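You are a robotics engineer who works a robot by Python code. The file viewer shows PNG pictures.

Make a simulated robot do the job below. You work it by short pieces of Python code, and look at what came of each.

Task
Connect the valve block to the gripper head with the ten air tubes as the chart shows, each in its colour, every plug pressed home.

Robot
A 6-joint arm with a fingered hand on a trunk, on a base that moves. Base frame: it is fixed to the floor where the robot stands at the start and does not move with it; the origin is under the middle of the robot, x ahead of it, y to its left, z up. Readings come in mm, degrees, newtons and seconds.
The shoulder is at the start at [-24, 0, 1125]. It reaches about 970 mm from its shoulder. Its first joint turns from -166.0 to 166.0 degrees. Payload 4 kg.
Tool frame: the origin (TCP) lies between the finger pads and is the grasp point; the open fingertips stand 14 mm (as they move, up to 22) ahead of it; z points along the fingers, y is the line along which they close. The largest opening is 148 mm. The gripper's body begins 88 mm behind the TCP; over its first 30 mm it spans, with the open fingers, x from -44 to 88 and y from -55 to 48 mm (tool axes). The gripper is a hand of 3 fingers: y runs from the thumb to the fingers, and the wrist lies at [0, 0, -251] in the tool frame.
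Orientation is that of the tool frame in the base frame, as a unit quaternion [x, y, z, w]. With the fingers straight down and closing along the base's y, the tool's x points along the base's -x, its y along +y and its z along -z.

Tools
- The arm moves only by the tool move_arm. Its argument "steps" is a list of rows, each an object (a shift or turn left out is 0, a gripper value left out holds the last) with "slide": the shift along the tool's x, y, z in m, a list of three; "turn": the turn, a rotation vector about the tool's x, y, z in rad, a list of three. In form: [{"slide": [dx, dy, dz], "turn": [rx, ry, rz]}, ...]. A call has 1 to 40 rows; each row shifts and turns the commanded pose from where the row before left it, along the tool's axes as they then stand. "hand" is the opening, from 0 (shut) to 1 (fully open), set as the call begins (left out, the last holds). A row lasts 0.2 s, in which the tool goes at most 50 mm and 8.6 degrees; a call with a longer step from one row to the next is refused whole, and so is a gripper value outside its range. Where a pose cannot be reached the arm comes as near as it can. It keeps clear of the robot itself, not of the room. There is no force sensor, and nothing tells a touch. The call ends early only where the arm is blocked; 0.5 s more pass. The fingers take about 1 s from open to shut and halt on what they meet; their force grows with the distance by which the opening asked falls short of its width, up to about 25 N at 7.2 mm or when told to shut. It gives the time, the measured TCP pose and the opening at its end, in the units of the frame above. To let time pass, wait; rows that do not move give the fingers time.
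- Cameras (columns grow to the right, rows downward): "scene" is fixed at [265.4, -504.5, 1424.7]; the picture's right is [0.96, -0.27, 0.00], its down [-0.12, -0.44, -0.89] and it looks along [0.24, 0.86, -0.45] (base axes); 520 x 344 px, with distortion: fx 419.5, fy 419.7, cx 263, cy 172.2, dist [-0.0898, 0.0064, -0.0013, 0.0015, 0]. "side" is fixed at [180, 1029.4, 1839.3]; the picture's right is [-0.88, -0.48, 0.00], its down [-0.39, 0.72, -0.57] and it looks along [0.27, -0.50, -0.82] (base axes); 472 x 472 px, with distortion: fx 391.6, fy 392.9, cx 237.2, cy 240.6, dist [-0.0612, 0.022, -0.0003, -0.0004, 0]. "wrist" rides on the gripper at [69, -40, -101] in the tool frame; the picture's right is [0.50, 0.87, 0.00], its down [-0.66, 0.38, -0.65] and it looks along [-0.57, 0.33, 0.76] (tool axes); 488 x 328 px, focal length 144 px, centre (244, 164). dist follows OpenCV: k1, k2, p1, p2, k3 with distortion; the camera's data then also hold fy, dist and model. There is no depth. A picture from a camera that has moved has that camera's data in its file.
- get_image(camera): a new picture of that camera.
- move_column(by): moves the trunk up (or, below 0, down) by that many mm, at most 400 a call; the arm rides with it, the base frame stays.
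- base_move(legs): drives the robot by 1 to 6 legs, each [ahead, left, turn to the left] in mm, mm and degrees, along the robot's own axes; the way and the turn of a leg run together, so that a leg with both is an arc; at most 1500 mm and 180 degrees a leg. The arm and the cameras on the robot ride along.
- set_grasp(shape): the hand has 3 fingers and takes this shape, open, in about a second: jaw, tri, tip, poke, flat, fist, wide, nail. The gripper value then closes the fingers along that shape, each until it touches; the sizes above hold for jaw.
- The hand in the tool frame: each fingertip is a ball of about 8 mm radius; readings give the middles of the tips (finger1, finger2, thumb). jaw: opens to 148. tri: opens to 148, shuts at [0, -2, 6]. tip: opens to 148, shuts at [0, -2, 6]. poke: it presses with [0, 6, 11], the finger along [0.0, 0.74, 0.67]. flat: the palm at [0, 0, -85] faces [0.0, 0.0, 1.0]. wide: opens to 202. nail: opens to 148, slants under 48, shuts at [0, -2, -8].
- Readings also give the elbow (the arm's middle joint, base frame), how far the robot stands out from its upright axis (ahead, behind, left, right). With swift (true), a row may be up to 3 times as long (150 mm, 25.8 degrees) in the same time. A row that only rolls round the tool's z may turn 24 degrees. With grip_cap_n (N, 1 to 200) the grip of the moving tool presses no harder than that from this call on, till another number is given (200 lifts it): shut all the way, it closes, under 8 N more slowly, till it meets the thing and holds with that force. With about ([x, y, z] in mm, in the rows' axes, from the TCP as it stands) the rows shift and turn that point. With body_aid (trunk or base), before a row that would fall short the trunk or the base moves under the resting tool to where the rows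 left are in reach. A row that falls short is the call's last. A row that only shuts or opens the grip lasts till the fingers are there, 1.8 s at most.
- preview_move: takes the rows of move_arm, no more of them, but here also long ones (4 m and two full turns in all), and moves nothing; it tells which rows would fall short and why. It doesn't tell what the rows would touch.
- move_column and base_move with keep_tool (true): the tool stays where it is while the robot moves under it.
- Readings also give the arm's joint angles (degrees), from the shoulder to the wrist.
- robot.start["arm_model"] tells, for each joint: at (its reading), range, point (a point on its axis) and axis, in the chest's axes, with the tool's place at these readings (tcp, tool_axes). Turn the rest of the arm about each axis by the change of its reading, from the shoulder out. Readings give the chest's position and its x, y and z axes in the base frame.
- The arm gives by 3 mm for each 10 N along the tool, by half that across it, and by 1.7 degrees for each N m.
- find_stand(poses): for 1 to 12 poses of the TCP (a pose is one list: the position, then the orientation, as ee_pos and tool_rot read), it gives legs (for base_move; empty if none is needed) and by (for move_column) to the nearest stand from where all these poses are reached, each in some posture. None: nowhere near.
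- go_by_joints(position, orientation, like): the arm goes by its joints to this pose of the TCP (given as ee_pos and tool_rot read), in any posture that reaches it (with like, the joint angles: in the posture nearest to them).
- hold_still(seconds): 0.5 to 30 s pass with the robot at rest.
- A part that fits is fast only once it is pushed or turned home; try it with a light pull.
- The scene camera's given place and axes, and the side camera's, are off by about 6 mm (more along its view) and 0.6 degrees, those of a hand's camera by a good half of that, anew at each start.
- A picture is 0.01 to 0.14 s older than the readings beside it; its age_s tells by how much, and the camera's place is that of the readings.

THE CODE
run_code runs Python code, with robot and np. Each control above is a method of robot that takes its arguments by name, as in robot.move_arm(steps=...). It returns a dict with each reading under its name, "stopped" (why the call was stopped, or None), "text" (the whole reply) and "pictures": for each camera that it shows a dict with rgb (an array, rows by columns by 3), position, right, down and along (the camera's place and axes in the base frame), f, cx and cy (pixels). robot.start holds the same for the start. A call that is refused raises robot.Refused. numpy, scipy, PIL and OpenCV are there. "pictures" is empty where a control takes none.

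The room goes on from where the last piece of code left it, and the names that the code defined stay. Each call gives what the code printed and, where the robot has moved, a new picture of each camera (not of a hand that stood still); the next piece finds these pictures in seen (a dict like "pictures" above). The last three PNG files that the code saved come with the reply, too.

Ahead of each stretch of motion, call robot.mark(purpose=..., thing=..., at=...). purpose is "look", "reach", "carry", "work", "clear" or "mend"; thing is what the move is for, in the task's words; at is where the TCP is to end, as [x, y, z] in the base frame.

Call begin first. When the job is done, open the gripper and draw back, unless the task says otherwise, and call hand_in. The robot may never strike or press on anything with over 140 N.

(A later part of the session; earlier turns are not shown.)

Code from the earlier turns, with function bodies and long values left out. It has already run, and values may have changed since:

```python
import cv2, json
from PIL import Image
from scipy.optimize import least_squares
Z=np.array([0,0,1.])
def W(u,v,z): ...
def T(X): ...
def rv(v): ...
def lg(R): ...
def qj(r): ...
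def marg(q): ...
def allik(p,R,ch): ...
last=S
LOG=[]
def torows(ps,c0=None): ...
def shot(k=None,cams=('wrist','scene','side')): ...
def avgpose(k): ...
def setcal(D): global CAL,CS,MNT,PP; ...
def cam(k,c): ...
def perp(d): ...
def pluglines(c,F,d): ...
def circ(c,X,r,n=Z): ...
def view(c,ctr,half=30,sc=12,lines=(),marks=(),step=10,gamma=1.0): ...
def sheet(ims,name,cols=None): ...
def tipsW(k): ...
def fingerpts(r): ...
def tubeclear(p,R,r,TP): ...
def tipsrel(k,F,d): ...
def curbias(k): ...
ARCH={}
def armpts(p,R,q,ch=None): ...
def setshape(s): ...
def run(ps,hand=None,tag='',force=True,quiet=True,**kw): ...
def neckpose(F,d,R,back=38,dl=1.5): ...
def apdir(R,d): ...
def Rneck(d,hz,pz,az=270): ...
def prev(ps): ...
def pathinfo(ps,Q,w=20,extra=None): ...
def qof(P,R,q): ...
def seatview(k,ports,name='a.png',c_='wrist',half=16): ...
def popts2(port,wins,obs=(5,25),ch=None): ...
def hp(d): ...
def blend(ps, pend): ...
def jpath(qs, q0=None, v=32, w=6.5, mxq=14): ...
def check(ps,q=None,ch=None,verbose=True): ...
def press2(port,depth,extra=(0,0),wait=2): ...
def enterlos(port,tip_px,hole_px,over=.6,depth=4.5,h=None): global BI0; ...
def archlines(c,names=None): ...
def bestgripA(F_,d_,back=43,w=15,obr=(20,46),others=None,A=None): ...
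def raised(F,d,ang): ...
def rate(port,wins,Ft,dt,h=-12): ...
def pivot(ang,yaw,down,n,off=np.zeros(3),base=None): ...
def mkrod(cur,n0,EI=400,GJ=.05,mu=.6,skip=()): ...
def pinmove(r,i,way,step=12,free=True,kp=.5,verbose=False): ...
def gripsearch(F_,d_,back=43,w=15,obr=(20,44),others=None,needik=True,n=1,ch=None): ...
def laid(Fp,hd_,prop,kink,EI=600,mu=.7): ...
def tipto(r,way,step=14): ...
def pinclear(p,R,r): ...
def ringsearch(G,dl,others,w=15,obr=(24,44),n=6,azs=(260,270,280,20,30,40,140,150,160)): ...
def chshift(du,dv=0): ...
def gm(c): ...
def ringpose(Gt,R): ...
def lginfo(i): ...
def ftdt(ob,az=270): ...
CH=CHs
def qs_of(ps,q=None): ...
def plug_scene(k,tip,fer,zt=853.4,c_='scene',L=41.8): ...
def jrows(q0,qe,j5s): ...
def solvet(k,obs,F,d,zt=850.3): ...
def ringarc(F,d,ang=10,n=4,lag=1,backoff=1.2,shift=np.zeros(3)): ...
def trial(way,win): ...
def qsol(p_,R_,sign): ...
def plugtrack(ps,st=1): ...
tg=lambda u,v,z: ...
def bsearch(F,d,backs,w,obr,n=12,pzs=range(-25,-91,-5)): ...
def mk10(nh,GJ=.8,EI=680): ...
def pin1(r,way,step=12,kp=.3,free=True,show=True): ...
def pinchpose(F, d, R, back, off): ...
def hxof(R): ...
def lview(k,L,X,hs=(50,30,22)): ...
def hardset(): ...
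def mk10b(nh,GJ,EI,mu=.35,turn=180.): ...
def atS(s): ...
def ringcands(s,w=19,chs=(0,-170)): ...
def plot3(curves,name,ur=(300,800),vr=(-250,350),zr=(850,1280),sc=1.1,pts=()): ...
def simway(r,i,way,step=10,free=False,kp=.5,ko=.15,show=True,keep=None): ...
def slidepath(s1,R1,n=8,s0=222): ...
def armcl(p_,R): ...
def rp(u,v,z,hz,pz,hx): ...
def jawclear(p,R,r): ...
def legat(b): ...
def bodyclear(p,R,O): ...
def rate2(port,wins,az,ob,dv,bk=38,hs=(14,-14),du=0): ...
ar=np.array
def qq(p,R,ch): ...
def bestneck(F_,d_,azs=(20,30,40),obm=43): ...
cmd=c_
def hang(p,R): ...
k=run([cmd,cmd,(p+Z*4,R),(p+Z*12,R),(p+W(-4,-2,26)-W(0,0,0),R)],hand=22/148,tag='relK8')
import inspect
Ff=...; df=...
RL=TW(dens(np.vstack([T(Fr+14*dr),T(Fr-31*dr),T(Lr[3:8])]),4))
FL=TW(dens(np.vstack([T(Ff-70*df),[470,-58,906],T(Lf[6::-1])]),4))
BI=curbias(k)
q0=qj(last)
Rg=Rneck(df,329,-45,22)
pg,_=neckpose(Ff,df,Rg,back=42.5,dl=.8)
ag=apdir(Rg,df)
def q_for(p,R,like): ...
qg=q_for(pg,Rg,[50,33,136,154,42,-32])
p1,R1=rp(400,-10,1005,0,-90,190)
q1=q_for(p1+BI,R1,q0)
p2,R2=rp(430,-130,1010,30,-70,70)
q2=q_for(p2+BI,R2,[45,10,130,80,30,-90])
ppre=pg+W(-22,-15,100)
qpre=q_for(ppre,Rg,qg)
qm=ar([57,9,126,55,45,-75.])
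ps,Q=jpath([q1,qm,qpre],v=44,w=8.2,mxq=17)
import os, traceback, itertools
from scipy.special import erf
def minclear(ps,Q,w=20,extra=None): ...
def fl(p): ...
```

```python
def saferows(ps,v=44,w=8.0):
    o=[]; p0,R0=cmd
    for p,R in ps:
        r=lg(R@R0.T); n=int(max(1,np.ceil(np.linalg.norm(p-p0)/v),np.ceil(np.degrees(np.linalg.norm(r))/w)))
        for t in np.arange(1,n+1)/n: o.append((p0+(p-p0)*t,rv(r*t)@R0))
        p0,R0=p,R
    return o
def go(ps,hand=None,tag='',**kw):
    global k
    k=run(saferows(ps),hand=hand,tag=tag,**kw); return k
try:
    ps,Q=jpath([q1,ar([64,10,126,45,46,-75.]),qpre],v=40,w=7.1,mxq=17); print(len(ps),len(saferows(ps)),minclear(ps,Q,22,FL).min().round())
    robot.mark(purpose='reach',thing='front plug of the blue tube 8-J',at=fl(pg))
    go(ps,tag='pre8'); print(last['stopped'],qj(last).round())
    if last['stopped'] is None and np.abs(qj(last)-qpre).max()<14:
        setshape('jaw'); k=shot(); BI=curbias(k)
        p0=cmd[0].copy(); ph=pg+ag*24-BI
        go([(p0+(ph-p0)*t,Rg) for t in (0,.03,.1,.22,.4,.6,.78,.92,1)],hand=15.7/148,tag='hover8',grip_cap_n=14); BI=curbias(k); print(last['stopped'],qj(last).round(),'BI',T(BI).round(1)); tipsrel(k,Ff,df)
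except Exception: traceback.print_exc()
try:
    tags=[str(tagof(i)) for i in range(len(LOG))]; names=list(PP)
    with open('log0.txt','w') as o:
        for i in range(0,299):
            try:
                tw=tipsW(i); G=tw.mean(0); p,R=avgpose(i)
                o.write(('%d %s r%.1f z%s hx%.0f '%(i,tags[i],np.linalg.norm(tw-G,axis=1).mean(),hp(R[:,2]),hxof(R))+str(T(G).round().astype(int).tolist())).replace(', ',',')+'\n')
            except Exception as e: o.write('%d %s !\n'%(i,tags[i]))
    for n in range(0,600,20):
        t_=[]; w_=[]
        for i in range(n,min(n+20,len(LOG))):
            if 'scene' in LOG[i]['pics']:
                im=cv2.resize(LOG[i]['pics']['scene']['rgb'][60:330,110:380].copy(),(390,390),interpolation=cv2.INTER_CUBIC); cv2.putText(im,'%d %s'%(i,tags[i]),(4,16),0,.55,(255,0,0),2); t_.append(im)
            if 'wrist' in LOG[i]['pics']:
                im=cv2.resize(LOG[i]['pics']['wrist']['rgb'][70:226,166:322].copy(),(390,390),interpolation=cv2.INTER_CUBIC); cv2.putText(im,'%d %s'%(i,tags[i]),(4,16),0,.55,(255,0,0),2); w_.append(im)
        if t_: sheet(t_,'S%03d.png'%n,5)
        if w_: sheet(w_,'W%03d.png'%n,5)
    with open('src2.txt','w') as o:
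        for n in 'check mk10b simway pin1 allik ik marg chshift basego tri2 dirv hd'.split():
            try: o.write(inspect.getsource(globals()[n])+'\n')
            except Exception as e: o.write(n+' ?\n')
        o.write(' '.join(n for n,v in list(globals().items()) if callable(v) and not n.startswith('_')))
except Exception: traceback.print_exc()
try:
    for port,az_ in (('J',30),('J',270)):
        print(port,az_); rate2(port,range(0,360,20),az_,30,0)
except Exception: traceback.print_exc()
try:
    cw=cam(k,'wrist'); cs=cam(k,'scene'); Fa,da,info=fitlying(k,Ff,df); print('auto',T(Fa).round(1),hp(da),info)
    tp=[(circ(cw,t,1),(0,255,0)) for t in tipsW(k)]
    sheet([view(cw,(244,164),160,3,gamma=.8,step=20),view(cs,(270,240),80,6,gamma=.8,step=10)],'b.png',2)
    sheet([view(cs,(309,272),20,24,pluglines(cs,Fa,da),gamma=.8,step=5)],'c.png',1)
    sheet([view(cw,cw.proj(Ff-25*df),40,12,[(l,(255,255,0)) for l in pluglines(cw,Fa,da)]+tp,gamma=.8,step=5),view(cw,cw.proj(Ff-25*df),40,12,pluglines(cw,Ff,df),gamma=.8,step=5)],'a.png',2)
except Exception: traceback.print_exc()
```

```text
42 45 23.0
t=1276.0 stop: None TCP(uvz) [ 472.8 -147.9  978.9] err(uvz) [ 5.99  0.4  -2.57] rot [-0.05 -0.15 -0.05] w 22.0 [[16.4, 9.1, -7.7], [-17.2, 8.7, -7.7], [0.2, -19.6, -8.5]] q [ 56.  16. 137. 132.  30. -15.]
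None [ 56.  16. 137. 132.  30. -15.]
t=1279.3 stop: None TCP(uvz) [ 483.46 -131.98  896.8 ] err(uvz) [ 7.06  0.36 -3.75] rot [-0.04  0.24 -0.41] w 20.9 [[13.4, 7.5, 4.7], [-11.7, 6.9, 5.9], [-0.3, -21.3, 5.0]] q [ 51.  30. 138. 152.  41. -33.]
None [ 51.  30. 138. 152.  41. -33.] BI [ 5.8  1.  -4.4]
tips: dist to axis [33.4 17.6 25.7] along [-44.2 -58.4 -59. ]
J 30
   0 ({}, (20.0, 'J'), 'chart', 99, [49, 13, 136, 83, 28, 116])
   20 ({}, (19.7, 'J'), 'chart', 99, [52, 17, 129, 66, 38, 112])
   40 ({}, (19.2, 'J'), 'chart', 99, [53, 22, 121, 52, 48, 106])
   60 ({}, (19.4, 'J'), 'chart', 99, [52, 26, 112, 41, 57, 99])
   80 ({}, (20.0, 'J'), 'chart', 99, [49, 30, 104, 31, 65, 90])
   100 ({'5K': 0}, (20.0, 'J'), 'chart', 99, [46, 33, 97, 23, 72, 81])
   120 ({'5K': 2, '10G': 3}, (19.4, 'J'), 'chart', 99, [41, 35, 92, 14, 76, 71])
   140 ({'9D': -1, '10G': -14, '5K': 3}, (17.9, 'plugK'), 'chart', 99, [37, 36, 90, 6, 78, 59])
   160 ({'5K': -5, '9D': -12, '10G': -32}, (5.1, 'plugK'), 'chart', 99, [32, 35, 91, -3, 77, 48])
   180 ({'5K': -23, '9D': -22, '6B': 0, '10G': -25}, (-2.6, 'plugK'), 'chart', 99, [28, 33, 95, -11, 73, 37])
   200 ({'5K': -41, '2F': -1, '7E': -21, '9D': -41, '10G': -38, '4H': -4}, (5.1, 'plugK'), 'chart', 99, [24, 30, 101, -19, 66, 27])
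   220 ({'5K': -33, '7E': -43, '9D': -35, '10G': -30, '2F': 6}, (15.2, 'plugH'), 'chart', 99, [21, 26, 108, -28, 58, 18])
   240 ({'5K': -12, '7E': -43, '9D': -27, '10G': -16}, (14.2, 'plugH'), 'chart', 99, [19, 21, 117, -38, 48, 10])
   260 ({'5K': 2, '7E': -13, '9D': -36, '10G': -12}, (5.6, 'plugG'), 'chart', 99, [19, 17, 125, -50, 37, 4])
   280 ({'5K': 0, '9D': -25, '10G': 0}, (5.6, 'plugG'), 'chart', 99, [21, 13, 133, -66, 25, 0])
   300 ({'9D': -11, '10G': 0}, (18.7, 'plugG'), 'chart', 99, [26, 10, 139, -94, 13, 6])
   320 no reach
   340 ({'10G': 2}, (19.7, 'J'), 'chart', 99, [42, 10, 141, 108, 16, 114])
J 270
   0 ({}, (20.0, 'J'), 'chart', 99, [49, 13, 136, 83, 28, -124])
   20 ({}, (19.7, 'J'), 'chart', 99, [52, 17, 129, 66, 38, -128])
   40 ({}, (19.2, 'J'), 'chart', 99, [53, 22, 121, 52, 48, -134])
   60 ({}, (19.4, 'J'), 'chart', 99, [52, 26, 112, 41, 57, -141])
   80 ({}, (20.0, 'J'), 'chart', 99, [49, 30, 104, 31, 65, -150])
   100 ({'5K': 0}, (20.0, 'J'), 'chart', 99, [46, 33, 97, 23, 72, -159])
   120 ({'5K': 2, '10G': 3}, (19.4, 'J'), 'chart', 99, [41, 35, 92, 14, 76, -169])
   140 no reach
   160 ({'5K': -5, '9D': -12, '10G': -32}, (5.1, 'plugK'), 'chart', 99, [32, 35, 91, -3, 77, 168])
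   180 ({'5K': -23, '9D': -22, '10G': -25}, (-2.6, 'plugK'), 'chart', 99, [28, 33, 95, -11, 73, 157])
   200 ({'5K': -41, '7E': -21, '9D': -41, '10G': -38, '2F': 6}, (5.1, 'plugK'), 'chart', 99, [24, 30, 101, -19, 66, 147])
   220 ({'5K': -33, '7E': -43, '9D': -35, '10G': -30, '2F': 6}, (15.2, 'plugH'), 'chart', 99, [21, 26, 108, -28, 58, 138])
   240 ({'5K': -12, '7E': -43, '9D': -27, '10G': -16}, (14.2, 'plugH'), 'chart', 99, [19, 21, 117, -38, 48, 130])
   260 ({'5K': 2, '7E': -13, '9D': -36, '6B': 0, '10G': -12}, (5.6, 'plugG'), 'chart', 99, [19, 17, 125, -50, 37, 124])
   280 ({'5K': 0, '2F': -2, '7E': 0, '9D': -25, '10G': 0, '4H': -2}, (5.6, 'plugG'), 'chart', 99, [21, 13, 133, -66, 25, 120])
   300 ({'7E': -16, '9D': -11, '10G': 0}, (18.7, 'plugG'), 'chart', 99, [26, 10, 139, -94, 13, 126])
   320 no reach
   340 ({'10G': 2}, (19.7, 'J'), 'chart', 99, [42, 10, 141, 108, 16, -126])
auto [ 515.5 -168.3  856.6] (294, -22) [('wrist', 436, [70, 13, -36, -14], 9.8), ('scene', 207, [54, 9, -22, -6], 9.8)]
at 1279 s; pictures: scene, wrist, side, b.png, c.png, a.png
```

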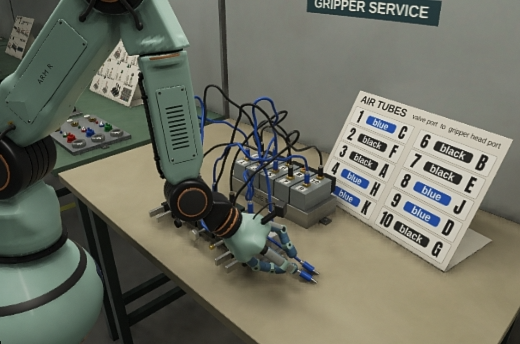

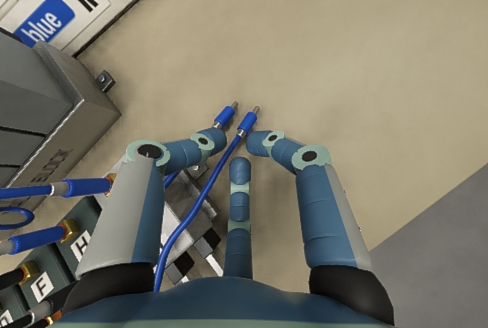

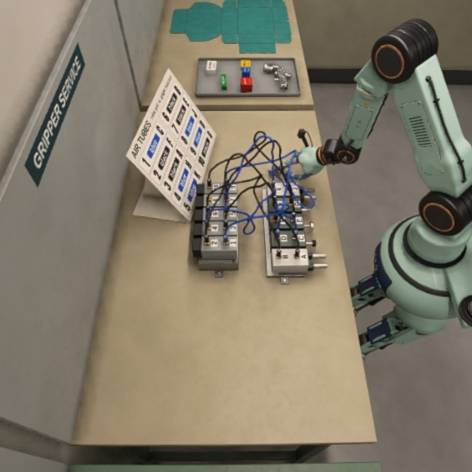

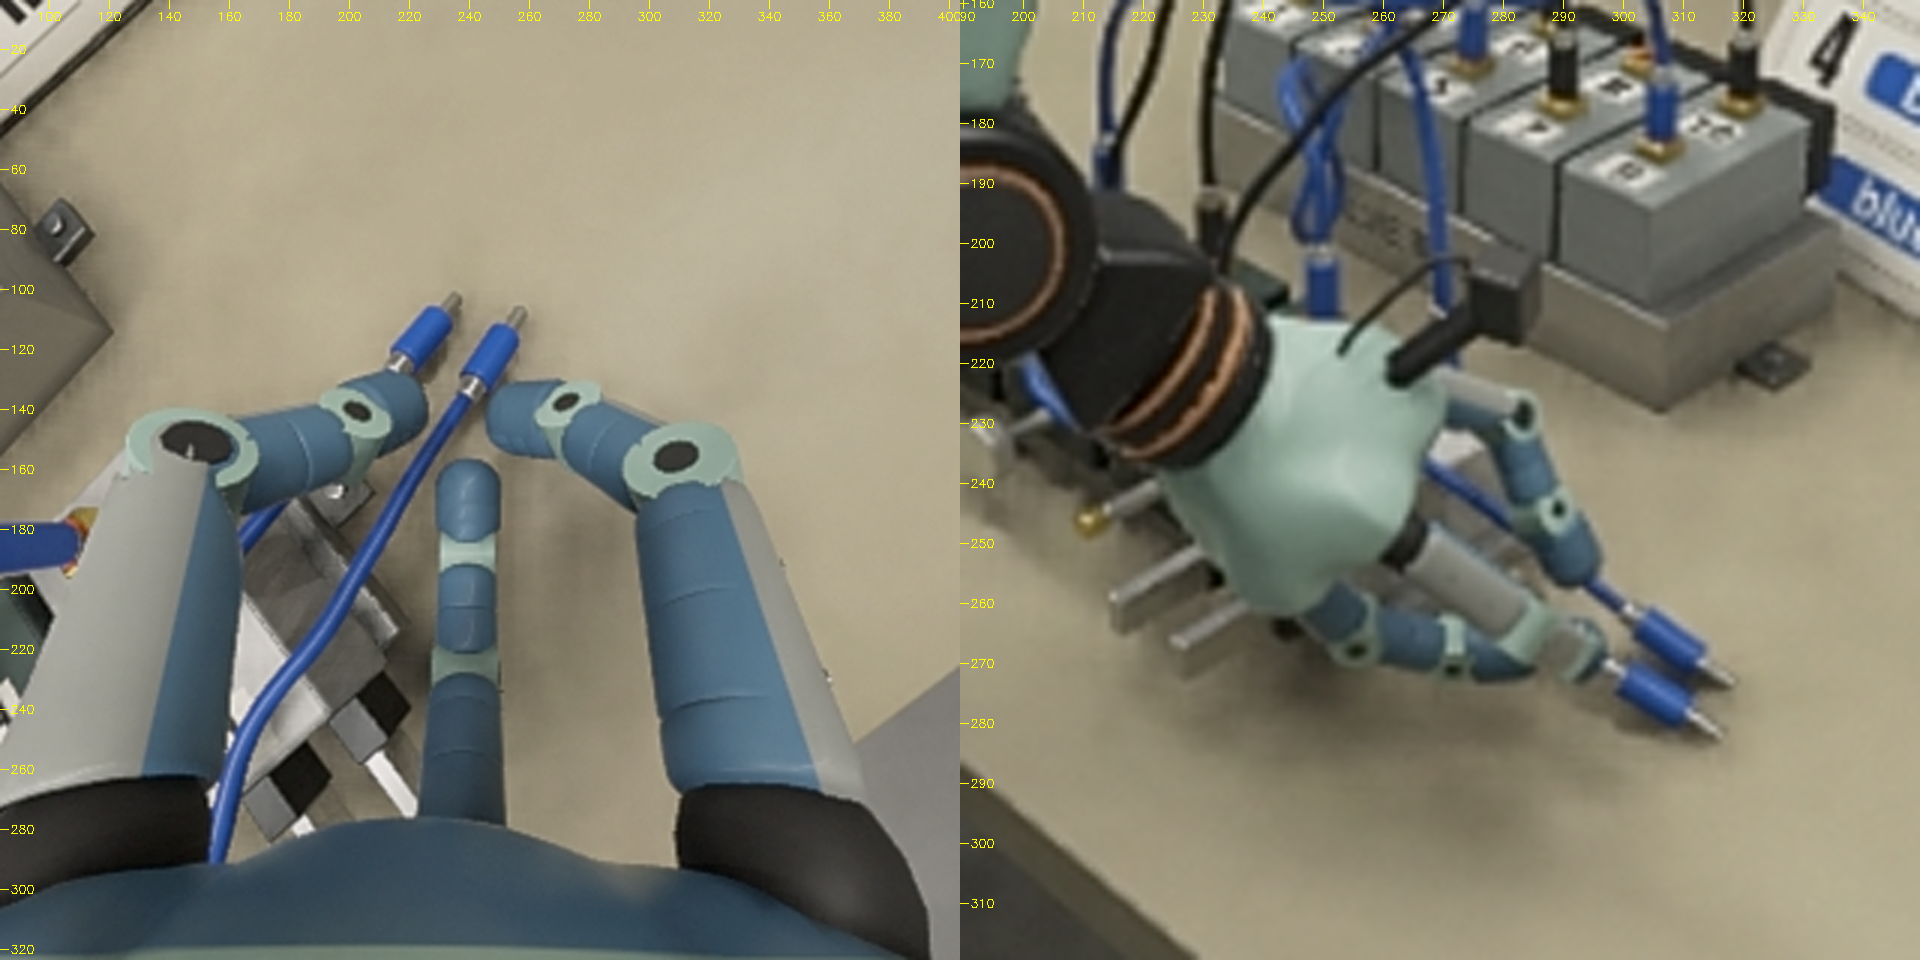

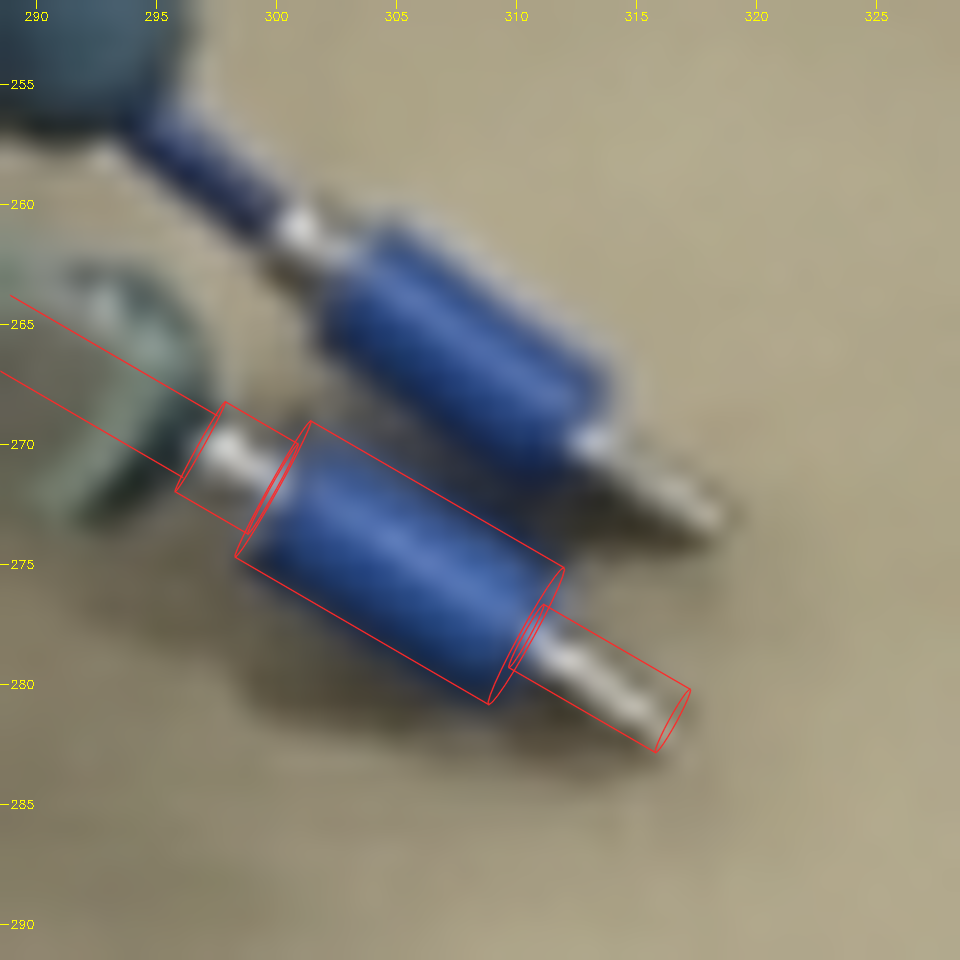

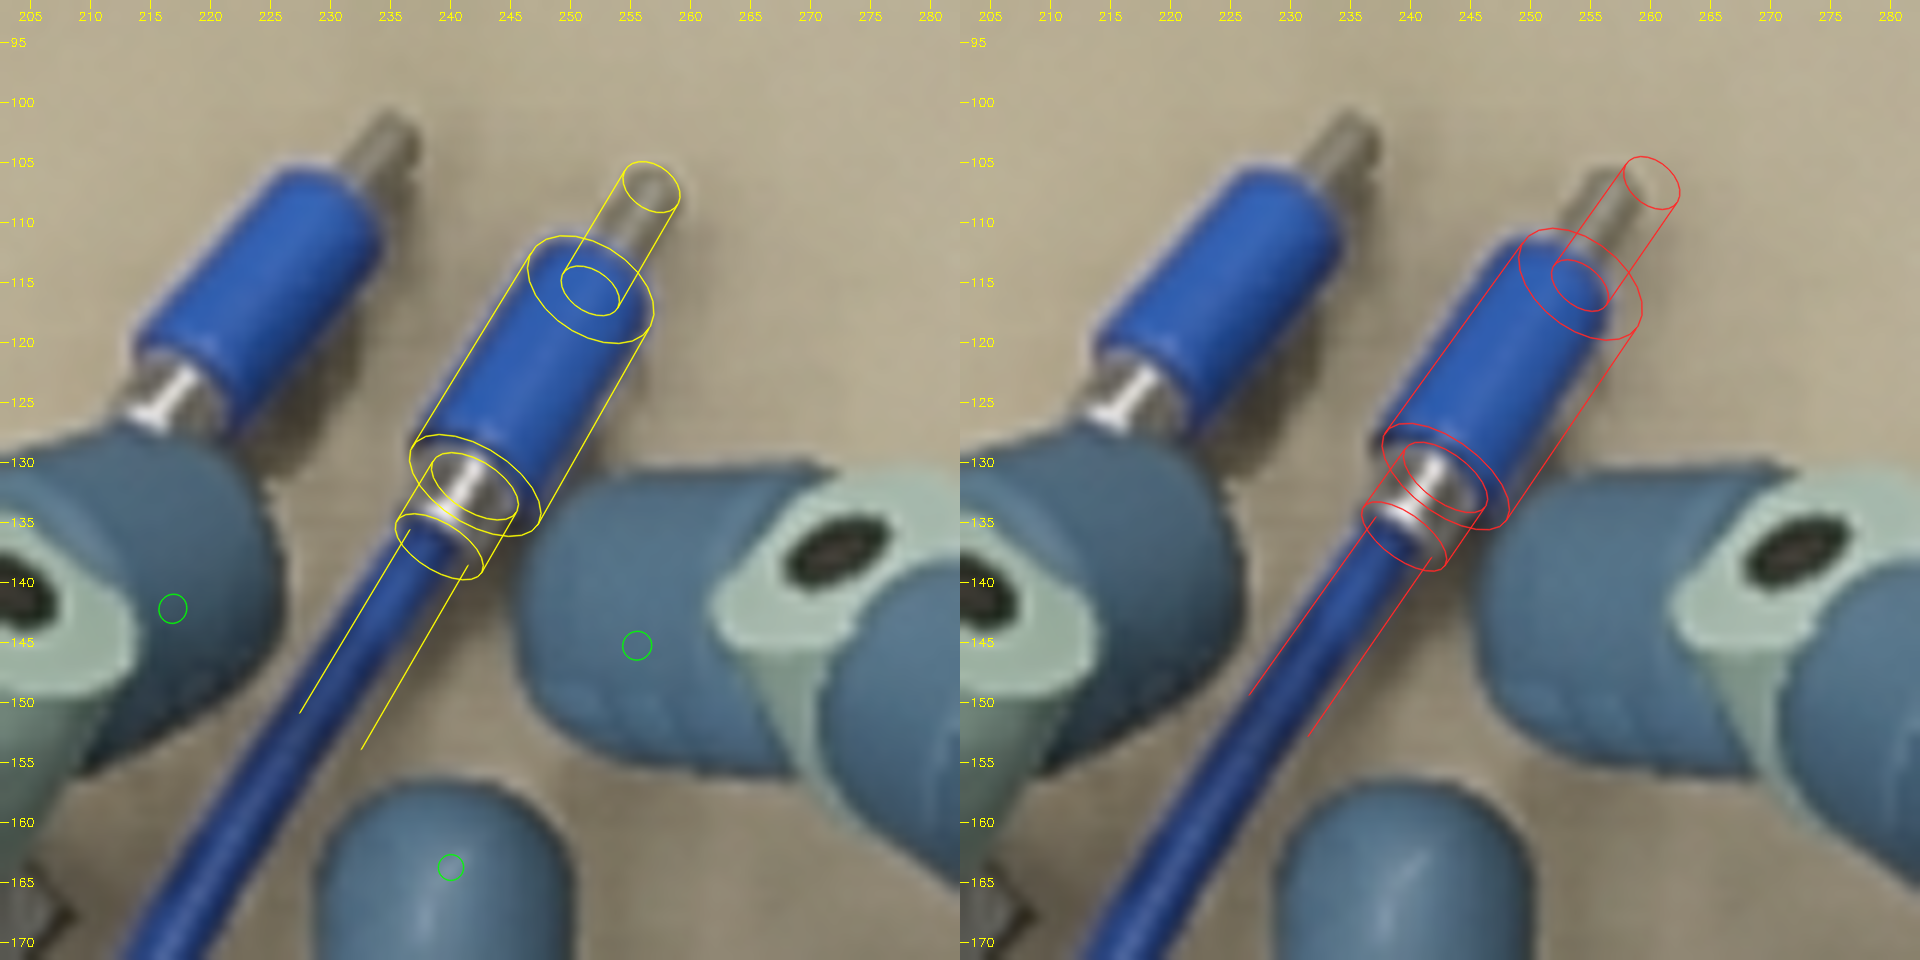

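View /workdir/runs/start0/log0.txt

```text
     1	0 start r81.9 z(337,-90) hx151 [296,-179,1216]
     2	1 way1 r27.1 z(207,-63) hx129 [379,-162,1052]
     3	2 pre1 r23.0 z(196,-40) hx106 [458,-143,907]
     4	3 down1 r20.4 z(196,-40) hx106 [453,-141,869]
     5	4 down2 r20.9 z(196,-40) hx106 [452,-142,866]
     6	5 close r8.1 z(196,-40) hx106 [453,-141,865]
     7	6 reopen r19.7 z(196,-40) hx106 [451,-141,867]
     8	7 pinch r10.6 z(196,-40) hx106 [453,-142,864]
     9	8 lift r11.2 z(196,-40) hx106 [453,-142,879]
    10	9 carry r13.4 z(351,-79) hx95 [626,11,1027]
    11	10 base r13.4 z(351,-79) hx95 [627,13,1028]
    12	11 preB r21.0 z(196,-40) hx106 [496,-165,886]
    13	12 downB r21.0 z(196,-40) hx106 [497,-165,867]
    14	13 pinch r13.1 z(196,-40) hx106 [498,-165,865]
    15	14 reopen r17.6 z(196,-40) hx106 [496,-165,865]
    16	15 pinch r13.7 z(196,-40) hx106 [498,-165,864]
    17	16 lift r13.7 z(196,-40) hx106 [498,-165,894]
    18	17 raise r13.9 z(356,-71) hx95 [563,-201,1143]
    19	18 preB r18.5 z(192,-40) hx102 [490,-167,879]
    20	19 downB r18.5 z(195,-40) hx105 [493,-164,868]
    21	20 pinch r11.5 z(195,-40) hx105 [494,-164,870]
    22	21 preB r19.9 z(195,-40) hx216 [492,-165,876]
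    23	22 downB r16.9 z(192,-40) hx213 [492,-162,865]
    24	23 pinch r12.9 z(192,-40) hx213 [494,-163,865]
    25	24 raise r12.7 z(192,-44) hx214 [499,-162,914]
    26	25 raise r13.0 z(195,-72) hx218 [519,-168,973]
    27	26 preB r18.8 z(190,-77) hx220 [489,-166,868]
    28	27 presstip r19.2 z(191,-77) hx220 [487,-165,861]
    29	28 pinch r12.3 z(190,-77) hx220 [487,-164,862]
    30	29 preB r20.9 z(191,-40) hx212 [502,-162,875]
    31	30 downB !
    32	31 pinch !
    33	32 slide r13.4 z(184,-40) hx205 [290,-201,866]
    34	33 up !
    35	34 nail !
    36	35 nail24 r21.4 z(282,-90) hx192 [476,-167,925]
    37	36 downN r23.9 z(14,-90) hx196 [469,-169,861]
    38	37 downN r23.9 z(15,-90) hx196 [469,-167,859]
    39	38 shutN r15.0 z(14,-90) hx196 [468,-167,859]
    40	39 slide r14.9 z(36,-90) hx193 [404,-188,868]
    41	40 slide r14.9 z(82,-90) hx186 [291,-208,862]
    42	41 set !
    43	42 release r27.8 z(139,-90) hx186 [293,-209,858]
    44	43 up r27.8 z(179,-63) hx200 [320,-209,932]
    45	44 jaw !
    46	45 preC r20.4 z(190,-50) hx213 [299,-214,874]
    47	46 downC r20.1 z(190,-50) hx213 [302,-216,853]
    48	47 grip r11.5 z(189,-50) hx213 [304,-216,851]
    49	48 raise r11.7 z(197,-58) hx172 [332,-214,1057]
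    50	49 raise r7.3 z(225,-70) hx76 [346,-195,1315]
    51	50 wait r6.3 z(225,-70) hx76 [346,-195,1312]
    52	51 nail !
    53	52 preN r24.8 z(251,-90) hx84 [408,-323,883]
    54	53 downN !
    55	54 shutN !
    56	55 pull r7.4 z(221,-90) hx45 [595,-201,903]
    57	56 preN r25.3 z(349,-90) hx60 [496,-278,860]
    58	57 downN r25.0 z(356,-90) hx60 [497,-277,858]
    59	58 shutN r13.9 z(5,-90) hx60 [498,-277,859]
    60	59 lift r13.8 z(359,-90) hx60 [498,-278,887]
    61	60 R1 out 1 r13.0 z(62,-48) hx60 [473,-324,1182]
    62	61 R1 out 2 r13.0 z(62,-38) hx61 [497,-285,1349]
    63	62 R1 lay r12.6 z(142,-65) hx142 [390,-344,972]
    64	63 R1 edge !
    65	64 R1 rel r30.1 z(164,-90) hx156 [274,-305,888]
    66	65 jaw r81.5 z(156,-90) hx156 [274,-305,874]
    67	66 preC r23.3 z(106,-44) hx101 [263,-319,821]
    68	67 atC r23.3 z(106,-44) hx101 [280,-310,813]
    69	68 chuck r12.9 z(106,-44) hx101 [280,-311,813]
    70	69 hoverK r13.2 z(305,-68) hx35 [537,-32,952]
    71	70 alignK r13.2 z(314,-64) hx33 [539,-32,946]
    72	71 insK r12.4 z(314,-63) hx33 [538,-32,942]
    73	72 alignK r13.0 z(328,-68) hx31 [538,-30,944]
    74	73 insK r12.0 z(333,-70) hx31 [538,-31,940]
    75	74 insK r12.3 z(333,-70) hx31 [539,-33,933]
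    76	75 insK r11.1 z(334,-70) hx31 [540,-33,927]
    77	76 pressK r11.3 z(334,-69) hx31 [539,-33,928]
    78	77 pullK r12.1 z(333,-70) hx31 [539,-32,929]
    79	78 pullK r12.2 z(333,-70) hx31 [539,-32,931]
    80	79 relax !
    81	80 relK r28.1 z(334,-70) hx31 [527,-14,1001]
    82	81 preX r24.0 z(306,-90) hx133 [499,-150,872]
    83	82 downX r24.0 z(317,-90) hx136 [496,-150,859]
    84	83 shutX r13.4 z(25,-90) hx136 [495,-150,862]
    85	84 edgeB r11.9 z(246,-90) hx128 [248,-238,871]
    86	85 low !
    87	86 relB r27.8 z(241,-90) hx128 [251,-245,845]
    88	87 wait r27.8 z(241,-90) hx128 [251,-245,845]
    89	88 base r27.8 z(111,-90) hx128 [252,-247,845]
    90	89 lookB r27.8 z(352,-72) hx104 [247,-231,795]
    91	90 preB r25.6 z(335,-56) hx107 [311,-160,720]
    92	91 atB r25.6 z(335,-56) hx107 [325,-169,687]
    93	92 chuckB r12.6 z(335,-56) hx107 [325,-169,689]
    94	93 hover5 r12.0 z(118,-72) hx208 [688,95,992]
    95	94 align5 r12.0 z(137,-73) hx206 [687,94,983]
    96	95 ins5 r12.0 z(137,-73) hx206 [687,95,978]
    97	96 press5 r11.4 z(136,-73) hx206 [686,94,964]
    98	97 pull5 r11.6 z(137,-73) hx206 [686,95,966]
    99	98 relax !
   100	99 rel5 r25.6 z(339,-90) hx195 [664,-109,1032]
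   101	100 preX r23.5 z(42,-90) hx43 [516,-228,872]
   102	101 downX !
   103	102 shutX r12.5 z(33,-90) hx47 [517,-226,860]
   104	103 edgeA r11.4 z(79,-90) hx100 [270,-272,861]
   105	104 low !
   106	105 relE r30.3 z(96,-90) hx100 [272,-274,843]
   107	106 preC r30.3 z(126,-43) hx89 [274,-265,850]
   108	107 atC r21.8 z(126,-43) hx89 [284,-259,838]
   109	108 chuck r12.8 z(126,-43) hx89 [285,-260,838]
   110	109 liftA r7.2 z(170,-90) hx232 [443,-17,1167]
   111	110 preX r24.0 z(119,-90) hx132 [456,-272,873]
   112	111 downX !
   113	112 shutX r13.6 z(134,-90) hx130 [459,-272,860]
   114	113 edge r13.0 z(109,-90) hx158 [271,-200,859]
   115	114 low !
   116	115 relE r30.2 z(108,-90) hx158 [271,-199,842]
   117	116 preC r30.2 z(104,-47) hx90 [269,-182,824]
   118	117 atC r21.7 z(104,-47) hx90 [288,-183,827]
   119	118 chuck r11.7 z(104,-47) hx91 [288,-182,826]
   120	119 hoverH r11.9 z(258,-71) hx352 [541,33,956]
   121	120 alignH r11.5 z(262,-60) hx351 [539,34,947]
   122	121 insH r6.6 z(262,-57) hx351 [540,36,938]
   123	122 up r25.3 z(301,-68) hx358 [459,60,998]
   124	123 preX r23.8 z(95,-90) hx53 [624,-170,871]
   125	124 downX !
   126	125 shutX r11.7 z(46,-90) hx53 [625,-171,861]
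   127	126 edge r8.2 z(79,-90) hx243 [275,-348,863]
   128	127 up !
   129	128 nail !
   130	129 preN r24.2 z(80,-90) hx53 [634,-170,874]
   131	130 downN !
   132	131 shutN r15.7 z(88,-90) hx53 [630,-171,859]
   133	132 liftN r15.8 z(80,-90) hx53 [629,-172,874]
   134	133 edge r10.4 z(97,-90) hx243 [278,-347,864]
   135	134 relE r29.9 z(179,-72) hx242 [303,-347,900]
   136	135 jaw r80.7 z(179,-72) hx242 [299,-347,886]
   137	136 preC r22.8 z(200,-50) hx95 [288,-347,871]
   138	137 atC r22.8 z(199,-55) hx92 [280,-346,839]
   139	138 chuck0 r13.3 z(199,-55) hx92 [280,-346,838]
   140	139 pullout r12.4 z(196,-46) hx93 [264,-349,824]
   141	140 hoverH r13.2 z(262,-68) hx339 [539,32,952]
   142	141 alignH r13.2 z(264,-65) hx338 [539,32,943]
   143	142 insH r12.6 z(264,-65) hx338 [539,33,939]
   144	143 unload r13.1 z(264,-65) hx338 [538,32,941]
   145	144 insH r13.1 z(264,-65) hx338 [540,30,938]
   146	145 insH r12.8 z(264,-65) hx338 [538,32,935]
   147	146 insH r12.1 z(263,-74) hx339 [539,32,931]
   148	147 pressH r11.5 z(264,-74) hx339 [539,33,925]
   149	148 pullH r11.8 z(263,-75) hx339 [539,34,924]
   150	149 relax r11.3 z(263,-75) hx339 [539,34,924]
   151	150 open r27.6 z(263,-75) hx339 [539,34,924]
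   152	151 upH r27.6 z(249,-82) hx360 [473,57,1052]
   153	152 preT r20.6 z(91,-66) hx106 [481,-83,931]
   154	153 atT r20.6 z(92,-66) hx106 [501,-71,917]
   155	154 cage r9.8 z(92,-66) hx106 [502,-71,915]
   156	155 tubecarry r9.4 z(50,-66) hx320 [571,281,934]
   157	156 base r9.4 z(50,-66) hx320 [571,283,934]
   158	157 slide r12.8 z(50,-66) hx320 [587,308,895]
   159	158 base r12.8 z(49,-66) hx320 [592,399,896]
   160	159 preC r22.0 z(54,-80) hx88 [281,126,820]
   161	160 atC r22.0 z(54,-80) hx88 [303,130,818]
   162	161 chuck r13.4 z(54,-80) hx88 [303,130,818]
   163	162 hover4 r13.4 z(216,-70) hx298 [740,148,994]
   164	163 align4 r13.4 z(221,-61) hx296 [739,148,986]
   165	164 ins4 r13.2 z(221,-61) hx296 [738,149,978]
   166	165 ins4 r12.6 z(222,-75) hx297 [735,146,974]
   167	166 ins4 r12.2 z(222,-75) hx297 [740,148,970]
   168	167 press4 r12.0 z(222,-75) hx297 [740,149,964]
   169	168 pull4 r11.8 z(221,-75) hx297 [741,148,966]
   170	169 relax r11.8 z(222,-75) hx297 [741,148,966]
   171	170 open r27.8 z(222,-75) hx297 [741,149,965]
   172	171 up4 r27.8 z(214,-86) hx320 [694,292,1057]
   173	172 base r27.8 z(213,-86) hx320 [696,209,1058]
   174	173 nail r80.8 z(213,-86) hx320 [697,208,1058]
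   175	174 hover4a r23.9 z(168,-90) hx78 [855,236,873]
   176	175 downN r23.3 z(39,-90) hx75 [852,240,858]
   177	176 shutN r15.8 z(39,-90) hx75 [851,242,858]
   178	177 liftN r16.1 z(68,-90) hx75 [851,242,873]
   179	178 lift4a r14.4 z(269,-48) hx36 [746,278,1122]
   180	179 lift4b r13.4 z(288,-48) hx56 [717,359,1229]
   181	180 lift4c r13.4 z(288,-48) hx56 [629,373,1350]
   182	181 layA r13.3 z(89,-86) hx348 [645,401,1060]
   183	182 base r13.4 z(86,-86) hx348 [339,406,1060]
   184	183 layC r12.9 z(45,-63) hx332 [255,337,877]
   185	184 layD r13.2 z(45,-63) hx332 [259,330,853]
   186	185 jaw r80.6 z(45,-63) hx332 [262,335,838]
   187	186 hoverChuck r27.8 z(236,-58) hx89 [284,339,842]
   188	187 ontoF r27.8 z(236,-58) hx89 [279,333,829]
   189	188 chuckF r12.2 z(236,-58) hx89 [281,332,830]
   190	189 carryF1 r12.8 z(262,-66) hx154 [457,192,983]
   191	190 base r7.1 z(262,-66) hx154 [455,195,984]
   192	191 base r7.1 z(262,-66) hx154 [316,256,983]
   193	192 hoverTube r22.9 z(113,-90) hx156 [464,297,915]
   194	193 downTube r22.9 z(109,-90) hx156 [464,304,890]
   195	194 shutTube r9.8 z(106,-90) hx156 [463,305,889]
   196	195 swingTube r9.5 z(25,-90) hx93 [375,397,881]
   197	196 swingTube2 r9.5 z(1,-90) hx74 [364,397,873]
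   198	197 openTube r27.7 z(355,-90) hx74 [364,397,919]
   199	198 hoverChuck r27.7 z(230,-59) hx86 [268,338,816]
   200	199 ontoF r27.7 z(230,-59) hx86 [266,333,805]
   201	200 chuckF r12.9 z(230,-59) hx86 [266,333,806]
   202	201 carryF r12.3 z(70,-62) hx160 [537,96,957]
   203	202 alignF r11.9 z(83,-61) hx156 [536,94,949]
   204	203 hoverNeck r20.9 z(268,-47) hx253 [582,159,912]
   205	204 ontoNeck r16.4 z(268,-47) hx253 [579,150,901]
   206	205 shutNeck r8.7 z(268,-47) hx253 [579,150,900]
   207	206 carryF r7.5 z(81,-62) hx170 [539,94,983]
   208	207 alignF r7.5 z(82,-63) hx170 [539,94,972]
   209	208 insF r7.7 z(82,-63) hx170 [539,95,965]
   210	209 insF r7.7 z(81,-63) hx170 [539,94,958]
   211	210 pressF r7.6 z(81,-63) hx170 [538,95,952]
   212	211 pullF r7.5 z(82,-63) hx170 [538,95,956]
   213	212 pullF r7.5 z(82,-63) hx170 [538,94,957]
   214	213 relax r7.5 z(82,-63) hx170 [538,95,956]
   215	214 open r23.4 z(82,-63) hx170 [538,95,958]
   216	215 awayF r23.4 z(228,-90) hx70 [524,365,1115]
   217	216 base r23.4 z(181,-90) hx70 [662,306,1115]
   218	217 hoverNeck r20.8 z(38,-60) hx52 [676,324,888]
   219	218 ontoNeck r9.8 z(38,-60) hx52 [674,326,878]
   220	219 shutNeck r7.9 z(38,-60) hx52 [673,325,878]
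   221	220 reopen r17.8 z(38,-60) hx52 [675,327,876]
   222	221 ontoNeck r17.5 z(38,-60) hx52 [673,327,875]
   223	222 shutNeck r8.0 z(38,-60) hx52 [672,327,873]
   224	223 lift2 r7.6 z(38,-60) hx52 [670,327,912]
   225	224 to2 r7.6 z(217,-65) hx67 [738,200,1026]
   226	225 align2 r7.6 z(222,-61) hx66 [739,200,1014]
   227	226 in2 r7.6 z(222,-61) hx66 [738,198,1009]
   228	227 slide2 r7.6 z(222,-61) hx66 [739,199,1009]
   229	228 in2b r7.0 z(222,-61) hx66 [741,200,1007]
   230	229 in2c r6.9 z(222,-61) hx66 [739,201,1000]
   231	230 press2 r7.0 z(223,-61) hx66 [739,201,993]
   232	231 pull2 r6.8 z(222,-61) hx66 [740,200,998]
   233	232 pull2b r6.8 z(222,-61) hx66 [741,199,1001]
   234	233 pull2c r6.9 z(222,-61) hx66 [740,200,1011]
   235	234 clear2 r6.9 z(222,-61) hx66 [738,201,1017]
   236	235 align2 r6.9 z(220,-59) hx66 [739,201,1013]
   237	236 in2d r6.9 z(220,-59) hx66 [739,201,1007]
   238	237 in2e r6.9 z(220,-59) hx66 [739,202,998]
   239	238 press2b r7.0 z(221,-59) hx66 [741,203,990]
   240	239 pull2 r6.9 z(220,-59) hx66 [740,203,998]
   241	240 pull2d r6.9 z(220,-59) hx66 [741,202,1001]
   242	241 relax2 r6.9 z(220,-59) hx66 [740,203,998]
   243	242 clear2b r6.3 z(220,-60) hx66 [740,203,1009]
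   244	243 clear2c r6.0 z(220,-59) hx66 [740,203,1020]
   245	244 in2f r6.0 z(220,-59) hx66 [739,201,1007]
   246	245 press2c r6.6 z(221,-59) hx66 [739,202,991]
   247	246 pull2 r6.2 z(220,-59) hx66 [742,202,998]
   248	247 relax r6.2 z(220,-59) hx66 [741,202,997]
   249	248 open r23.1 z(220,-59) hx66 [741,203,994]
   250	249 toKink r23.1 z(264,-90) hx270 [675,611,931]
   251	250 nail r81.1 z(268,-90) hx270 [675,611,931]
   252	251 hoverKink r23.2 z(269,-90) hx270 [683,627,872]
   253	252 downK r17.6 z(267,-90) hx270 [680,626,857]
   254	253 shutK r10.0 z(297,-90) hx270 [680,626,857]
   255	254 liftK r10.5 z(278,-90) hx270 [679,626,888]
   256	255 hangK r10.7 z(261,-90) hx220 [573,511,1182]
   257	256 carryK r10.7 z(301,-90) hx160 [524,337,1218]
   258	257 base r10.7 z(268,-90) hx160 [396,49,1219]
   259	258 layK r10.0 z(4,-90) hx90 [535,-140,858]
   260	259 loosenK r19.2 z(4,-90) hx90 [535,-140,860]
   261	260 nudgeK r19.2 z(3,-90) hx90 [520,-140,859]
   262	261 easeK r19.2 z(15,-90) hx90 [526,-139,860]
   263	262 offK r19.2 z(182,-63) hx92 [373,-139,933]
   264	263 jaw !
   265	264 hoverNeck r20.0 z(182,-56) hx92 [304,-134,866]
   266	265 ontoNeck r15.4 z(186,-56) hx96 [301,-130,851]
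   267	266 shutNeck r8.4 z(186,-56) hx96 [301,-131,848]
   268	267 toE r8.4 z(315,-61) hx55 [484,97,985]
   269	268 alignE r8.1 z(308,-60) hx57 [485,94,971]
   270	269 inE r7.5 z(308,-60) hx57 [485,93,966]
   271	270 rimE r7.5 z(308,-60) hx57 [483,91,964]
   272	271 pushE r6.8 z(309,-60) hx57 [482,92,958]
   273	272 pushE r6.8 z(309,-60) hx57 [485,96,953]
   274	273 pushE r7.1 z(309,-60) hx57 [486,96,952]
   275	274 pullE r7.3 z(308,-60) hx57 [486,95,955]
   276	275 relaxE r7.9 z(308,-60) hx57 [486,95,953]
   277	276 open r23.3 z(308,-60) hx57 [487,94,953]
   278	277 offE r23.3 z(312,-73) hx152 [441,-65,1065]
   279	278 base r23.3 z(312,-73) hx152 [538,-149,1064]
   280	279 hoverSpan7 r18.7 z(346,-76) hx250 [450,-57,945]
   281	280 ontoSpan7 r18.7 z(346,-76) hx250 [450,-59,925]
   282	281 cage7 r10.5 z(346,-76) hx250 [450,-61,926]
   283	282 stand7 r11.3 z(123,-64) hx216 [540,-148,1004]
   284	283 slide7a r12.4 z(123,-64) hx216 [537,-153,963]
   285	284 slide7b r14.2 z(123,-64) hx216 [538,-153,971]
   286	285 hoverNeck7 r18.5 z(306,-59) hx213 [492,-137,883]
   287	286 ontoNeck7 r16.8 z(306,-59) hx212 [493,-138,867]
   288	287 shutNeck7 r9.9 z(306,-59) hx212 [493,-139,866]
   289	288 carry7a r8.5 z(126,-68) hx221 [592,-132,1054]
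   290	289 to7 r8.5 z(135,-62) hx211 [687,42,1026]
   291	290 align7 r8.6 z(142,-63) hx210 [689,43,1013]
   292	291 in7 r8.6 z(142,-63) hx210 [688,43,1006]
   293	292 push7 r8.7 z(141,-63) hx210 [687,44,998]
   294	293 push7 r8.2 z(141,-63) hx210 [687,44,990]
   295	294 push7 r7.6 z(141,-63) hx210 [686,44,988]
   296	295 pull7 r8.0 z(142,-63) hx210 [686,43,995]
   297	296 relax7 r7.6 z(142,-63) hx210 [687,44,993]
   298	297 pull7b r8.2 z(142,-63) hx210 [686,43,996]
   299	298 open7 r23.9 z(142,-63) hx210 [685,43,996]
   300	
```

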